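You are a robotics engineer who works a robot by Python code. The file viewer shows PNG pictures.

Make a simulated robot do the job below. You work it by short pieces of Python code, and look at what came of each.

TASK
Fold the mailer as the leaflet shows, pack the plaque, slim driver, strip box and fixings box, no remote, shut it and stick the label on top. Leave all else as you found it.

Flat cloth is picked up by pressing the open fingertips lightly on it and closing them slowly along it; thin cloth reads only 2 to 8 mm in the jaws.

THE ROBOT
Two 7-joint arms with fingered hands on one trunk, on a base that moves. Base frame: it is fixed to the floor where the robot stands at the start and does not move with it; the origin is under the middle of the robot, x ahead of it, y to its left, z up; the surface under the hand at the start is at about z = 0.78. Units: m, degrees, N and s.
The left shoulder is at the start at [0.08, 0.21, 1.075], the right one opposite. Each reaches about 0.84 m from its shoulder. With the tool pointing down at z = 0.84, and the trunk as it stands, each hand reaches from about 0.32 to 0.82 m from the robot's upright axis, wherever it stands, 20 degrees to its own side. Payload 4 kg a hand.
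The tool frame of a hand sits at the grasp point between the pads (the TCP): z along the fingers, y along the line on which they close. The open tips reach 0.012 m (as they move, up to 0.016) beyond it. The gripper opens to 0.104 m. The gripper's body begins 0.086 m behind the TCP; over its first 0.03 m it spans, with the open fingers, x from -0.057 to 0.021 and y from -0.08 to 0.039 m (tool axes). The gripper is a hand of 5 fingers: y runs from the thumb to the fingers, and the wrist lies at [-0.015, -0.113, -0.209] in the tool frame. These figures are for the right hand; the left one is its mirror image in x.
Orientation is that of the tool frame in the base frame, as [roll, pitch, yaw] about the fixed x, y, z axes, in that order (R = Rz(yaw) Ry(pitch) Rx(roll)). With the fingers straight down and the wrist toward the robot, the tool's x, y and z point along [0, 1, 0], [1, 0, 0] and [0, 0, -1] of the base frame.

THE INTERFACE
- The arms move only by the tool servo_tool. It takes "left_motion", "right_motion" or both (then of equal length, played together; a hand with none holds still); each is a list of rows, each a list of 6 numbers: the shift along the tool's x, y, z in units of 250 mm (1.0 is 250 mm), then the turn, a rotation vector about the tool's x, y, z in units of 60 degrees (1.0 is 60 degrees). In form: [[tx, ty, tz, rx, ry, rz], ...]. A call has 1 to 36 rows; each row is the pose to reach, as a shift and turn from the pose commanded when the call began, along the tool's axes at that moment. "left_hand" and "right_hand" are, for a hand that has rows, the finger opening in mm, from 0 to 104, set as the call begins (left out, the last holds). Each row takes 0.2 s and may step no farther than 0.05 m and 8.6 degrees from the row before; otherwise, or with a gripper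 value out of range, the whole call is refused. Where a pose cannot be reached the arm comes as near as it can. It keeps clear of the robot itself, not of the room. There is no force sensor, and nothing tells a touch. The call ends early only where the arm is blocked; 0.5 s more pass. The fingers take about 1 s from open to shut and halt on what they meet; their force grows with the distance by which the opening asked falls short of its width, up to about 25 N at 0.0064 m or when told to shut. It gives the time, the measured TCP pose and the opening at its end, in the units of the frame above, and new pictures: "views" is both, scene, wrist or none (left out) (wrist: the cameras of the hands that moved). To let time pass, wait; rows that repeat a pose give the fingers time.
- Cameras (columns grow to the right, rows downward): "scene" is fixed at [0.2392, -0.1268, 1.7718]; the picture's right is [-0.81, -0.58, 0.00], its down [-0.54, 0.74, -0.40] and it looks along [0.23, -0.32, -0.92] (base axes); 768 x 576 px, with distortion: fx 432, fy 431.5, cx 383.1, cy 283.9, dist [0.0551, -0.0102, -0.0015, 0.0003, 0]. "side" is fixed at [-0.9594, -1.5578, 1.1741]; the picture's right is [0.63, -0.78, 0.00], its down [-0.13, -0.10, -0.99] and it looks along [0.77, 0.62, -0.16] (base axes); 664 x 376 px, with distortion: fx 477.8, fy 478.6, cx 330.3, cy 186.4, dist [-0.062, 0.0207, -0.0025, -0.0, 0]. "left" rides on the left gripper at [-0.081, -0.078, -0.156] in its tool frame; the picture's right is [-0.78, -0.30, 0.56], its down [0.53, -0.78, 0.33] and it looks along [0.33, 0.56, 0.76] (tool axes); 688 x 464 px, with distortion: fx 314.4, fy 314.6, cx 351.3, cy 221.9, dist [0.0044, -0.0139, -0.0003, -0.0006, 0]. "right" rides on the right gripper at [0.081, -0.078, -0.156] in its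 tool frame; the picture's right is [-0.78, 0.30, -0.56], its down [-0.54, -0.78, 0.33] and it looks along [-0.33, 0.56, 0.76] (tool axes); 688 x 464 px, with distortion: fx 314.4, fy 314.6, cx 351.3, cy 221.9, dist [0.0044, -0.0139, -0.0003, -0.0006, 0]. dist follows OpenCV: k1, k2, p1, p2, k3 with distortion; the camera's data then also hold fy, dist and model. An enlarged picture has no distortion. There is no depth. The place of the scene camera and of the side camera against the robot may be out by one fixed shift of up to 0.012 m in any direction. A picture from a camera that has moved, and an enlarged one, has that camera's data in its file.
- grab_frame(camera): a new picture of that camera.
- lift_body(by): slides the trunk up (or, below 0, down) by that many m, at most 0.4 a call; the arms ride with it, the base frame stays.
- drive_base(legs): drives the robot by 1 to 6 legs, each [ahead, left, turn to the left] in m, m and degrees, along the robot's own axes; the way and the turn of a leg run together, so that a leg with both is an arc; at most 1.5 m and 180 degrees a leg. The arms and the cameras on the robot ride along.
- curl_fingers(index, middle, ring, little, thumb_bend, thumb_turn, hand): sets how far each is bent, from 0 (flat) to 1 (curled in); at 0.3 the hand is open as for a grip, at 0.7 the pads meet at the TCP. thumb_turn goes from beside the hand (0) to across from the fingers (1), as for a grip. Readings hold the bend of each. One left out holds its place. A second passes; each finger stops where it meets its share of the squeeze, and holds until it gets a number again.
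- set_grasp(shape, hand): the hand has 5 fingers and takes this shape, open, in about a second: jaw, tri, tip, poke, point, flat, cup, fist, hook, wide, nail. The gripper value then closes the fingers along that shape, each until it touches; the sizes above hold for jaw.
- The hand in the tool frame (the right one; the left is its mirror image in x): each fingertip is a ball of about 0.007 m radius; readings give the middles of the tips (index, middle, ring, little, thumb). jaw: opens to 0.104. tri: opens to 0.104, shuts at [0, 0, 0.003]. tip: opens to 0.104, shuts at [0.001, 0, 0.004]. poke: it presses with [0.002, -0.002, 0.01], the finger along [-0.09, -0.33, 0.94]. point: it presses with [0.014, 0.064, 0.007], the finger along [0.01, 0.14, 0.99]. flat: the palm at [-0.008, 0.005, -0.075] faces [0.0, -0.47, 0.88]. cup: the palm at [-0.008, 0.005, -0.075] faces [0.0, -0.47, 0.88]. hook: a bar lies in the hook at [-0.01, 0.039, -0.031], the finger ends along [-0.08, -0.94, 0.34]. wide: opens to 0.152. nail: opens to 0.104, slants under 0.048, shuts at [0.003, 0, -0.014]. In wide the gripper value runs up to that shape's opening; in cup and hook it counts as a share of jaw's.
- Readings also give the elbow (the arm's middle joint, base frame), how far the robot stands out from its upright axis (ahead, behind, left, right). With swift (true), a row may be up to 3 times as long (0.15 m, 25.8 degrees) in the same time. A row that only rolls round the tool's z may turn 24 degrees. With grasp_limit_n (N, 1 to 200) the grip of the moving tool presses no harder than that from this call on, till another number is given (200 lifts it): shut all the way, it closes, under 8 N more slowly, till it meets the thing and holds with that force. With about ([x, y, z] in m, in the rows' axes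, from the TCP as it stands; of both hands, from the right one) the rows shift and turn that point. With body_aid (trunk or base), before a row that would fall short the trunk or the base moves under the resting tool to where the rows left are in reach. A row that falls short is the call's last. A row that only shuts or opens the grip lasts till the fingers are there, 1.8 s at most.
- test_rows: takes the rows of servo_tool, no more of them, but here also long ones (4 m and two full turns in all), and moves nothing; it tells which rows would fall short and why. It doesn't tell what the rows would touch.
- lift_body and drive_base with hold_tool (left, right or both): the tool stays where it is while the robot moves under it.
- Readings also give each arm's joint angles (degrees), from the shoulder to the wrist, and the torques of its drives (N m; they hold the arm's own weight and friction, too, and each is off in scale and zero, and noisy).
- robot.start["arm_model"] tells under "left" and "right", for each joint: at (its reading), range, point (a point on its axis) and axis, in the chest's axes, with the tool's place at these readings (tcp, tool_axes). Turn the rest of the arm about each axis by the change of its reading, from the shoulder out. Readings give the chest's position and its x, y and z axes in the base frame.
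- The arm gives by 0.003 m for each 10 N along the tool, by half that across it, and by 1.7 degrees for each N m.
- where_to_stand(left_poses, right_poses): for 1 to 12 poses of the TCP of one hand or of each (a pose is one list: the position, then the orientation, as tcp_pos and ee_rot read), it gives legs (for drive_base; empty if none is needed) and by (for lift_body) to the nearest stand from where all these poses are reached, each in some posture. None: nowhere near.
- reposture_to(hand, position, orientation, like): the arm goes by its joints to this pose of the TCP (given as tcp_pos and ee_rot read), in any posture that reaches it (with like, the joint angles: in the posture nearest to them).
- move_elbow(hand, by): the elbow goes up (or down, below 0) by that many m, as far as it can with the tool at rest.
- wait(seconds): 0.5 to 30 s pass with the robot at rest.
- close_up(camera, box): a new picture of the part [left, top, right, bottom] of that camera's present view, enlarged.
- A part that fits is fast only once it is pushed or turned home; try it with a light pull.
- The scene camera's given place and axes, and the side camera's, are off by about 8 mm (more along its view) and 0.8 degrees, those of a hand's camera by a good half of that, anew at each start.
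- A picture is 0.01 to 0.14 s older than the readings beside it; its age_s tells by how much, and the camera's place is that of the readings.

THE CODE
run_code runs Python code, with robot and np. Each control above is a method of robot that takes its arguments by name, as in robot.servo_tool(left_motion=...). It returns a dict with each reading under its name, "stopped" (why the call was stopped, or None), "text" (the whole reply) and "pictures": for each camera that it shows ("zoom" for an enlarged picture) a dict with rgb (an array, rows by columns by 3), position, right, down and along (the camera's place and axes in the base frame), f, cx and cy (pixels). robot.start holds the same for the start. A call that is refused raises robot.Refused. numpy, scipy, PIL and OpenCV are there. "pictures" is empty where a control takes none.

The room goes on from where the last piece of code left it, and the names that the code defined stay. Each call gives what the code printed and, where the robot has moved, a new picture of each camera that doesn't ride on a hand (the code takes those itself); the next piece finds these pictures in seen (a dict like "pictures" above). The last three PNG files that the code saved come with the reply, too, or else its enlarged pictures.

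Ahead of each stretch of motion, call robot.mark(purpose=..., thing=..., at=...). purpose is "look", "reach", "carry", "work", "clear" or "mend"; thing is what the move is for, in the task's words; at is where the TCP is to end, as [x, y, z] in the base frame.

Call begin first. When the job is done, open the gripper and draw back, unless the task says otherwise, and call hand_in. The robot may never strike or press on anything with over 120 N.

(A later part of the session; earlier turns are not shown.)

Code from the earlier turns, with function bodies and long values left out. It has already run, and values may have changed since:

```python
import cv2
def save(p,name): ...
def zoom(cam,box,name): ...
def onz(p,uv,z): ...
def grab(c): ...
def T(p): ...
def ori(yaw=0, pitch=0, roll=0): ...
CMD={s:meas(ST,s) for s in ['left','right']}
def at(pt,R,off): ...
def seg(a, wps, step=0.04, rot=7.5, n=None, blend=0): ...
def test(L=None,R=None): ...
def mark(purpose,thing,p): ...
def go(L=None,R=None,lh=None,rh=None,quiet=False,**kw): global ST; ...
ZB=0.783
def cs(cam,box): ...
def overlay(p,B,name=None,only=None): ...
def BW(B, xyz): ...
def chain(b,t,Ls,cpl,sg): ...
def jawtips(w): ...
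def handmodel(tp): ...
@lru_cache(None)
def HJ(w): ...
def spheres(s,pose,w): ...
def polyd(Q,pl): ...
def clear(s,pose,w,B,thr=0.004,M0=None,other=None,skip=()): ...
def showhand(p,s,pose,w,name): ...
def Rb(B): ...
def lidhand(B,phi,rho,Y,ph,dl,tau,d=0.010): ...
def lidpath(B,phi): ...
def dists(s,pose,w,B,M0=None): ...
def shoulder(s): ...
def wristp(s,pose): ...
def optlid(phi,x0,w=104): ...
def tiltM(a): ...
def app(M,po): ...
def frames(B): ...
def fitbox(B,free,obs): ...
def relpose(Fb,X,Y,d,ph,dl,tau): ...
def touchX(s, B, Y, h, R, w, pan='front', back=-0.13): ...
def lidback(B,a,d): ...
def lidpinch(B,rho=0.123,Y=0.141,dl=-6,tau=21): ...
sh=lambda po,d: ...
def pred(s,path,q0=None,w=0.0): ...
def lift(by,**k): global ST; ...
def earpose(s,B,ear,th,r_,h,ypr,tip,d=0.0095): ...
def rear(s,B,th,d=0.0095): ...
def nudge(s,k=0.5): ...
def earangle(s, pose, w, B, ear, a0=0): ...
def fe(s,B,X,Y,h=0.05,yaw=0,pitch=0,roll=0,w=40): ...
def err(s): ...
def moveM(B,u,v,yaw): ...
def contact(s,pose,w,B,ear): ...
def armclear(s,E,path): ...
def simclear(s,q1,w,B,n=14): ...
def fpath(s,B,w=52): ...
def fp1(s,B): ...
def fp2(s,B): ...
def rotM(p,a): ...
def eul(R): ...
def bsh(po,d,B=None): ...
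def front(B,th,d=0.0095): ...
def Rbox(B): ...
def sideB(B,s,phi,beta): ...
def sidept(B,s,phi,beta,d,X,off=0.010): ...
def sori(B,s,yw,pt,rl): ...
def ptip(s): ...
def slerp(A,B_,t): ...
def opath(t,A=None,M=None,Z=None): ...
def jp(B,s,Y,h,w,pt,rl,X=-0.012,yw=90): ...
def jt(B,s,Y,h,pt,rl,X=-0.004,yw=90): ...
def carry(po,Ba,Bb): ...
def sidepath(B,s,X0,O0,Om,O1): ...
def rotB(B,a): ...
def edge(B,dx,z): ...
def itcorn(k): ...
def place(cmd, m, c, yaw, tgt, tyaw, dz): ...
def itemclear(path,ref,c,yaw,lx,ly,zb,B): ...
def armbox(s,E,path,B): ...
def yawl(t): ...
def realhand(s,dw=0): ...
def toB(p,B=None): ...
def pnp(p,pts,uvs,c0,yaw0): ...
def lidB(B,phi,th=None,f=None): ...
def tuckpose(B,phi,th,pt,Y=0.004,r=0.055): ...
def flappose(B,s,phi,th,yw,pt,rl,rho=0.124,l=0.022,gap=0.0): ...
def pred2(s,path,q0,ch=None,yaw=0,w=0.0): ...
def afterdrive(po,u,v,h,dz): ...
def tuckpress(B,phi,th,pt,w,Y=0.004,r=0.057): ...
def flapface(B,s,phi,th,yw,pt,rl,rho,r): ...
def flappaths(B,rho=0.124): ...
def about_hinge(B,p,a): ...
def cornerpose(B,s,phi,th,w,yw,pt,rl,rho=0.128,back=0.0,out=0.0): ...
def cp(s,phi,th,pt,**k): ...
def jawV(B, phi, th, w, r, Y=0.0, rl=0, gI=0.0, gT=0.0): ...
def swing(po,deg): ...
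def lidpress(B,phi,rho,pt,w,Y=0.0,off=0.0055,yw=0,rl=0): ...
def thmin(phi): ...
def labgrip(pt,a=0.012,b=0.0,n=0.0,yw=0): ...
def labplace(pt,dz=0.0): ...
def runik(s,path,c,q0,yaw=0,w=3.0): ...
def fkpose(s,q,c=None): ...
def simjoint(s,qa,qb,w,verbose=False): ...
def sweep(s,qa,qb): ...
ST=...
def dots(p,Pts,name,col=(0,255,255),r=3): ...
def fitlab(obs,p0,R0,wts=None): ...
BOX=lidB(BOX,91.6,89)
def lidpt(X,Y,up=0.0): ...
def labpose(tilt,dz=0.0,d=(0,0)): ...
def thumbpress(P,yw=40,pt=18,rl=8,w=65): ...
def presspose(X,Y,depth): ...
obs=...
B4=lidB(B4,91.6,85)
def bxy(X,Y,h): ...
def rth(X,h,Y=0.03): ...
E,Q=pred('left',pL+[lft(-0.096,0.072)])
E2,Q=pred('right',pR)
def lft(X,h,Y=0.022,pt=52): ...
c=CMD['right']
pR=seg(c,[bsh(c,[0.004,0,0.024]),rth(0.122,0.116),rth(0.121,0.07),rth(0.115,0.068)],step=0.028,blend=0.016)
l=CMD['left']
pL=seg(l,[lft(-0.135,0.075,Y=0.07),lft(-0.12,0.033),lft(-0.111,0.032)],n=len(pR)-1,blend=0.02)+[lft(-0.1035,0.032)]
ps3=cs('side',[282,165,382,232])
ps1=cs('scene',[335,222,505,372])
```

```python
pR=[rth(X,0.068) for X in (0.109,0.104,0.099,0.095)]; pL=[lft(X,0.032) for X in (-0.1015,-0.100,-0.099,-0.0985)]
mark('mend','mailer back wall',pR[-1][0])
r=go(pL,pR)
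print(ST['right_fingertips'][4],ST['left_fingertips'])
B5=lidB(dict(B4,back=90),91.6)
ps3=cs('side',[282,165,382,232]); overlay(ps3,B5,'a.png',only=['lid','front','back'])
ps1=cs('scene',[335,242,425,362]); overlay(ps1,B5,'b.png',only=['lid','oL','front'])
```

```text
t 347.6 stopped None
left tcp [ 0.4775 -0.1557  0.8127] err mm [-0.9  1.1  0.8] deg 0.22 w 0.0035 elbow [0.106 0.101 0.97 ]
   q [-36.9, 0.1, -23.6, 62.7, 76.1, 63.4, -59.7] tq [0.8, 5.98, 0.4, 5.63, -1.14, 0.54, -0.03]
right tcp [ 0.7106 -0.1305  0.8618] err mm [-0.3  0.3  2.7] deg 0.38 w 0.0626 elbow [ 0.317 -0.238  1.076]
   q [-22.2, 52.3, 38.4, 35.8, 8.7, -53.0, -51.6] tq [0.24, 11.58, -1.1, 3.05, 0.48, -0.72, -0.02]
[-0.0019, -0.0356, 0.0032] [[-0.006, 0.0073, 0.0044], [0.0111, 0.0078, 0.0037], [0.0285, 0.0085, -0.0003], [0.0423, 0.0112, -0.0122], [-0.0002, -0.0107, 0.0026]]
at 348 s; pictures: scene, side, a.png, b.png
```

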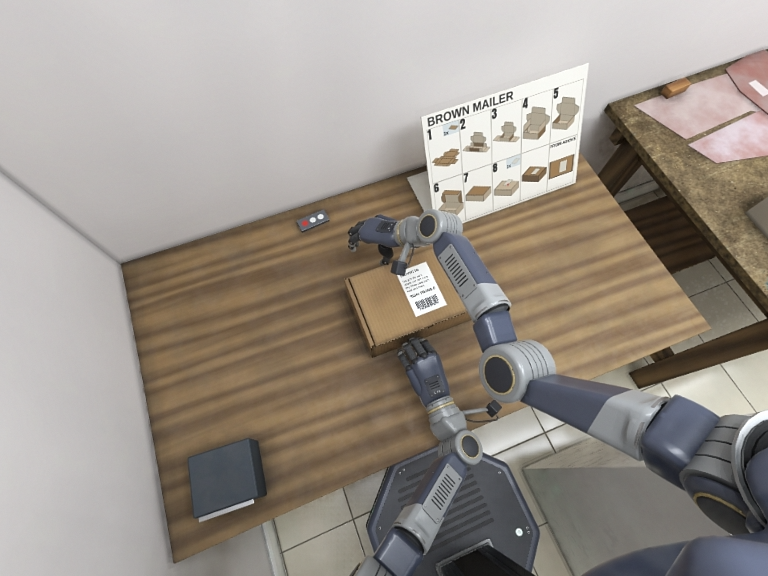

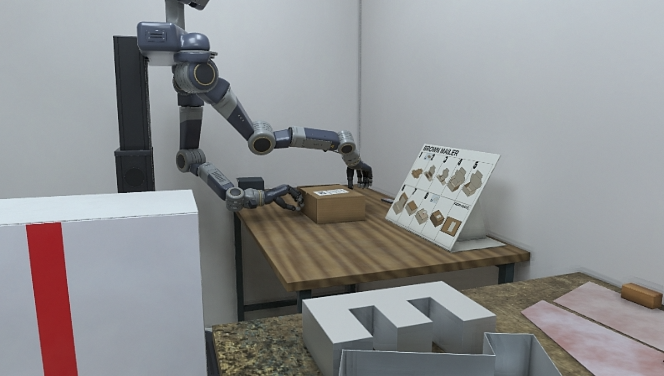

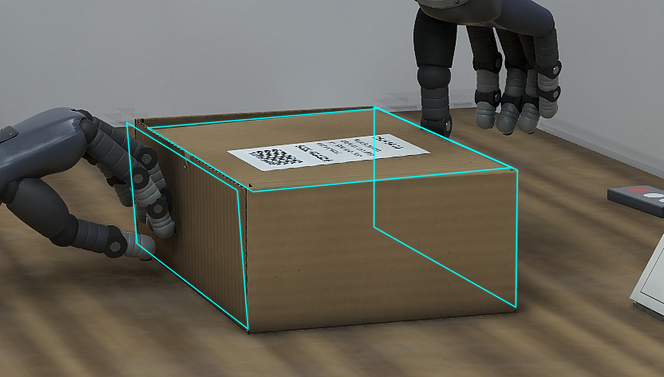

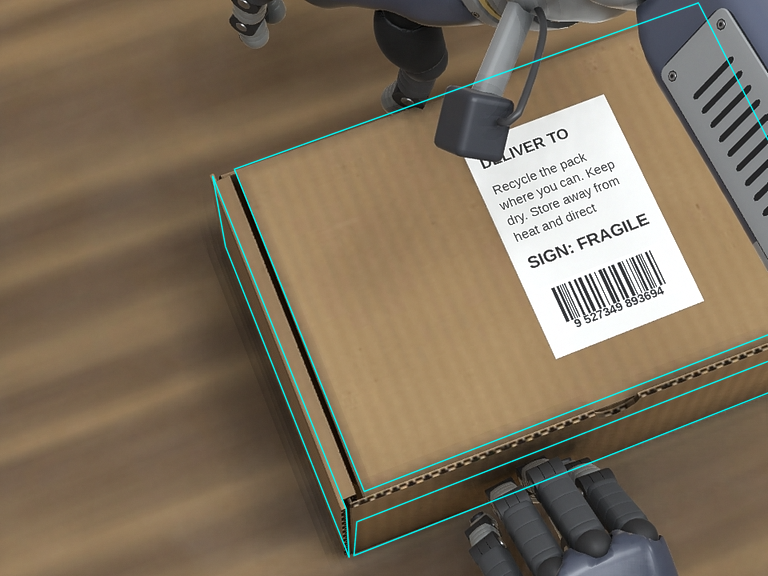

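```python
l=CMD['left']; c=CMD['right']
pR=[rth(0.106,0.068),rth(0.118,0.074),rth(0.121,0.10),rth(0.115,0.135)]
pL=[lft(-0.106,0.032),lft(-0.12,0.04),lft(-0.132,0.065,Y=0.03),lft(-0.138,0.10,Y=0.05)]
rend=(np.array([0.54,-0.39,1.0]),ori(30,15,8)); lend=(np.array([0.44,0.03,0.96]),ori(-5,62,0))
pR2=seg(pR[-1],[bsh(pR[-1],[-0.025,-0.03,0.04]),rend],step=0.045,blend=0.03); pL2=seg(pL[-1],[lend],n=len(pR2))
print([clear('right',b,100,B5,0.015,other=('left',a,90)) for a,b in zip(pL2,pR2)],[clear('left',a,90,B5,0.015) for a in pL2])
E,Q=pred('right',pR+pR2); print(Q[-1].round(0)); E,Q=pred('left',pL+pL2); print(Q[-1].round(0))
mark('clear','mailer',rend[0])
r=go(pL,pR,quiet=True)
if not r['short']: r=go(pL2,pR2,lh=90,rh=100)
ps3=cs('side',[292,175,372,230]); save(ps3,'a.png')
ps1=cs('scene',[335,232,495,362]); save(ps1,'b.png')
pl=zoom('left',[380,150,688,400],'c.png')
```

```text
['', '', '', '', '', '', '', ''] ['', '', '', '', '', '', '', '']
[  -9.   35.   52.   97.   26. -107.  -59.    0.]
[-49. -40.  12. 107.  57.  44. -44.   0.]
t 351.9 stopped None
left tcp [0.4407 0.0292 0.9613] err mm [ 0.7 -0.8  1.3] deg 0.22 w 0.0914 elbow [-0.032  0.234  1.051]
   q [-47.6, -39.7, 12.0, 107.2, 55.2, 42.6, -43.5] tq [0.61, -1.01, 0.59, 6.07, -0.7, 0.98, -0.08]
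right tcp [ 0.5366 -0.3883  0.9989] err mm [-3.4  1.7 -1.1] deg 0.37 w 0.0963 elbow [ 0.268 -0.293  1.018]
   q [-9.9, 34.5, 53.2, 98.3, 25.4, -106.7, -58.8] tq [0.94, 9.18, -1.65, 4.24, 0.99, 0.48, -0.15]
at 352 s; pictures: scene, side, a.png, b.png, c.png
```

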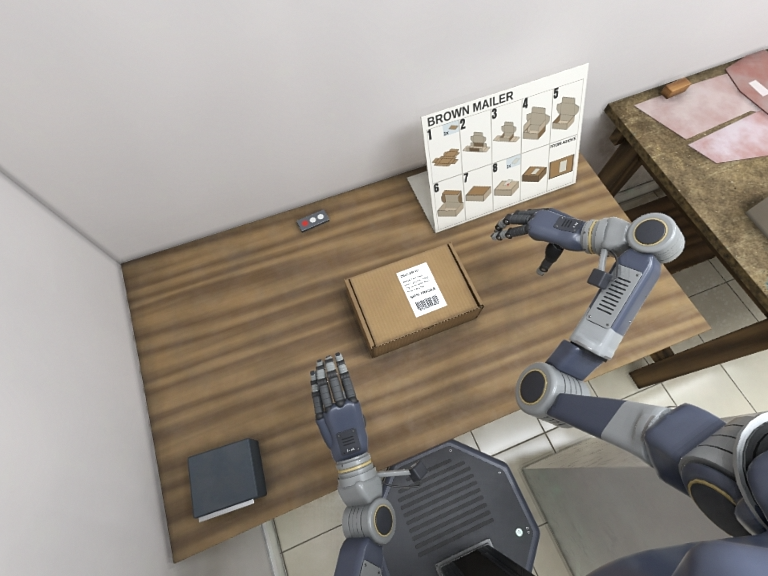

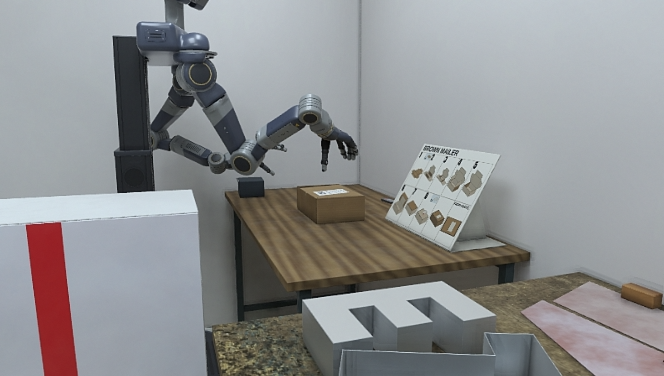

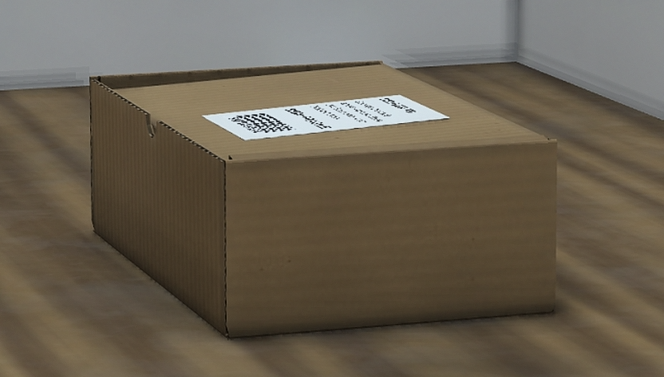

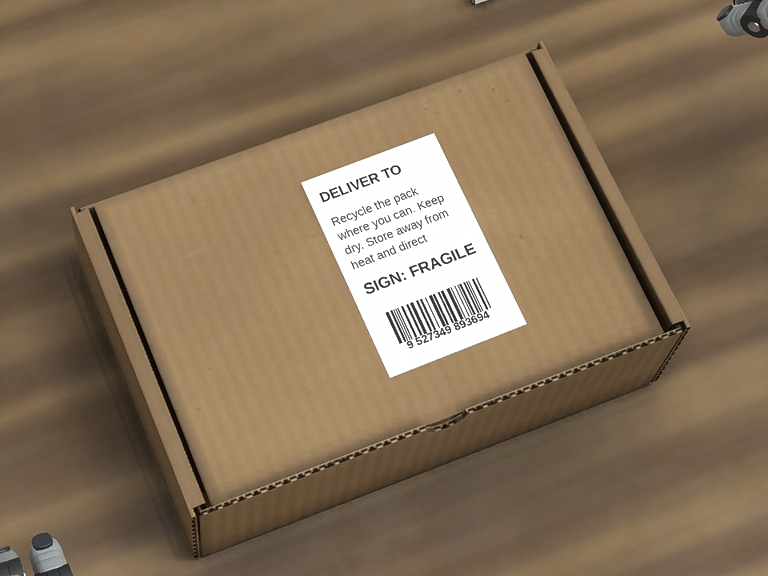

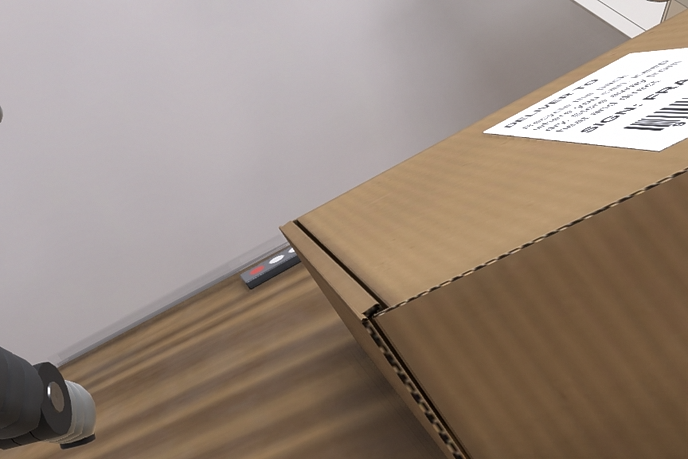

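```python
for uv in [(301,181),(434,133),(526,324),(390,377)]: print(toB(T(onz(ps1,uv,0.8695))).round(4))
for uv in [(71,209),(543,43),(690,326),(194,517)]: print('box',toB(T(onz(ps1,uv,0.872))).round(4))
robot.wait(seconds=4)
ps2=cs('scene',[335,232,495,362]); save(ps2,'a.png')
a=cv2.cvtColor(ps1['rgb'],cv2.COLOR_RGB2GRAY).astype(np.float32); b=cv2.cvtColor(ps2['rgb'],cv2.COLOR_RGB2GRAY).astype(np.float32)
print('shift px',cv2.phaseCorrelate(a[100:400,280:560],b[100:400,280:560])[0])
save(cs('side',[292,175,372,230]),'b.png')
```

```text
[0.0579 0.0172 0.0865]
[ 0.0577 -0.0586  0.0865]
[-0.0576 -0.0577  0.0865]
[-0.058   0.0174  0.0865]
box [0.086  0.1341 0.089 ]
box [ 0.0842 -0.1344  0.089 ]
box [-0.0899 -0.1333  0.089 ]
box [-0.089   0.1343  0.089 ]
shift px (-0.0006060867604276154, 0.0006313652616825038)
at 356 s; pictures: scene, side, a.png, b.png
```

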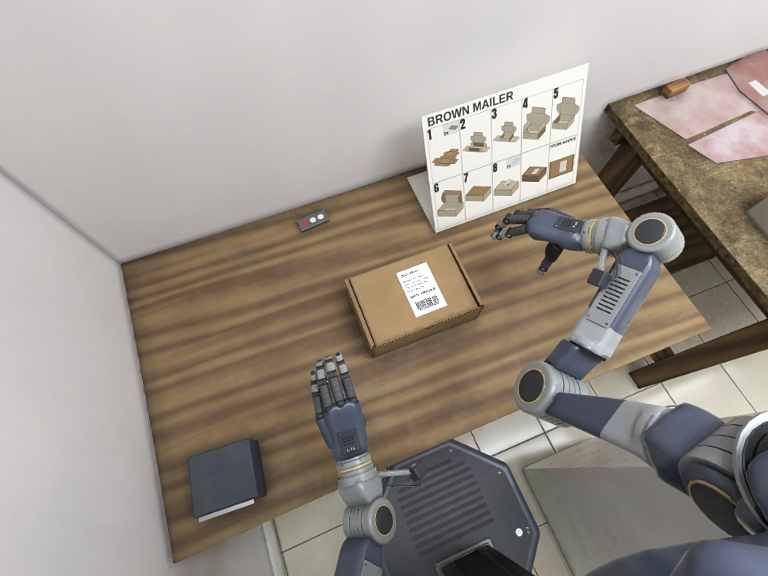

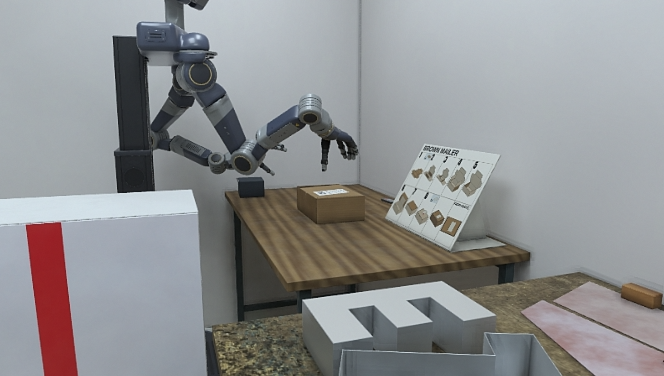

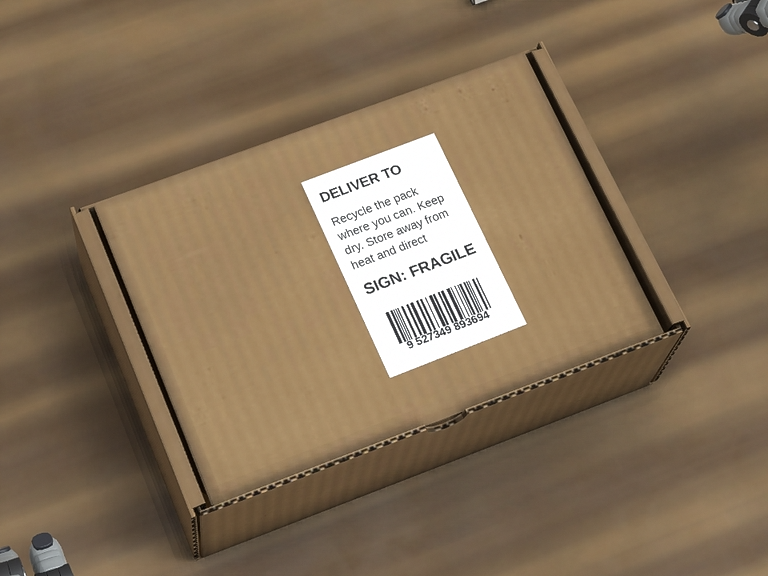

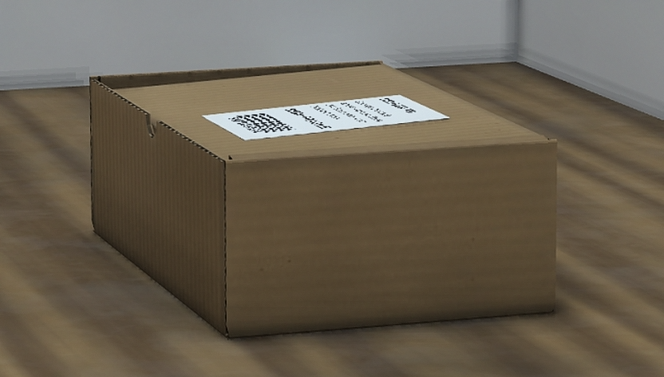

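Request:
hand_in()

```text
Handed in.
```

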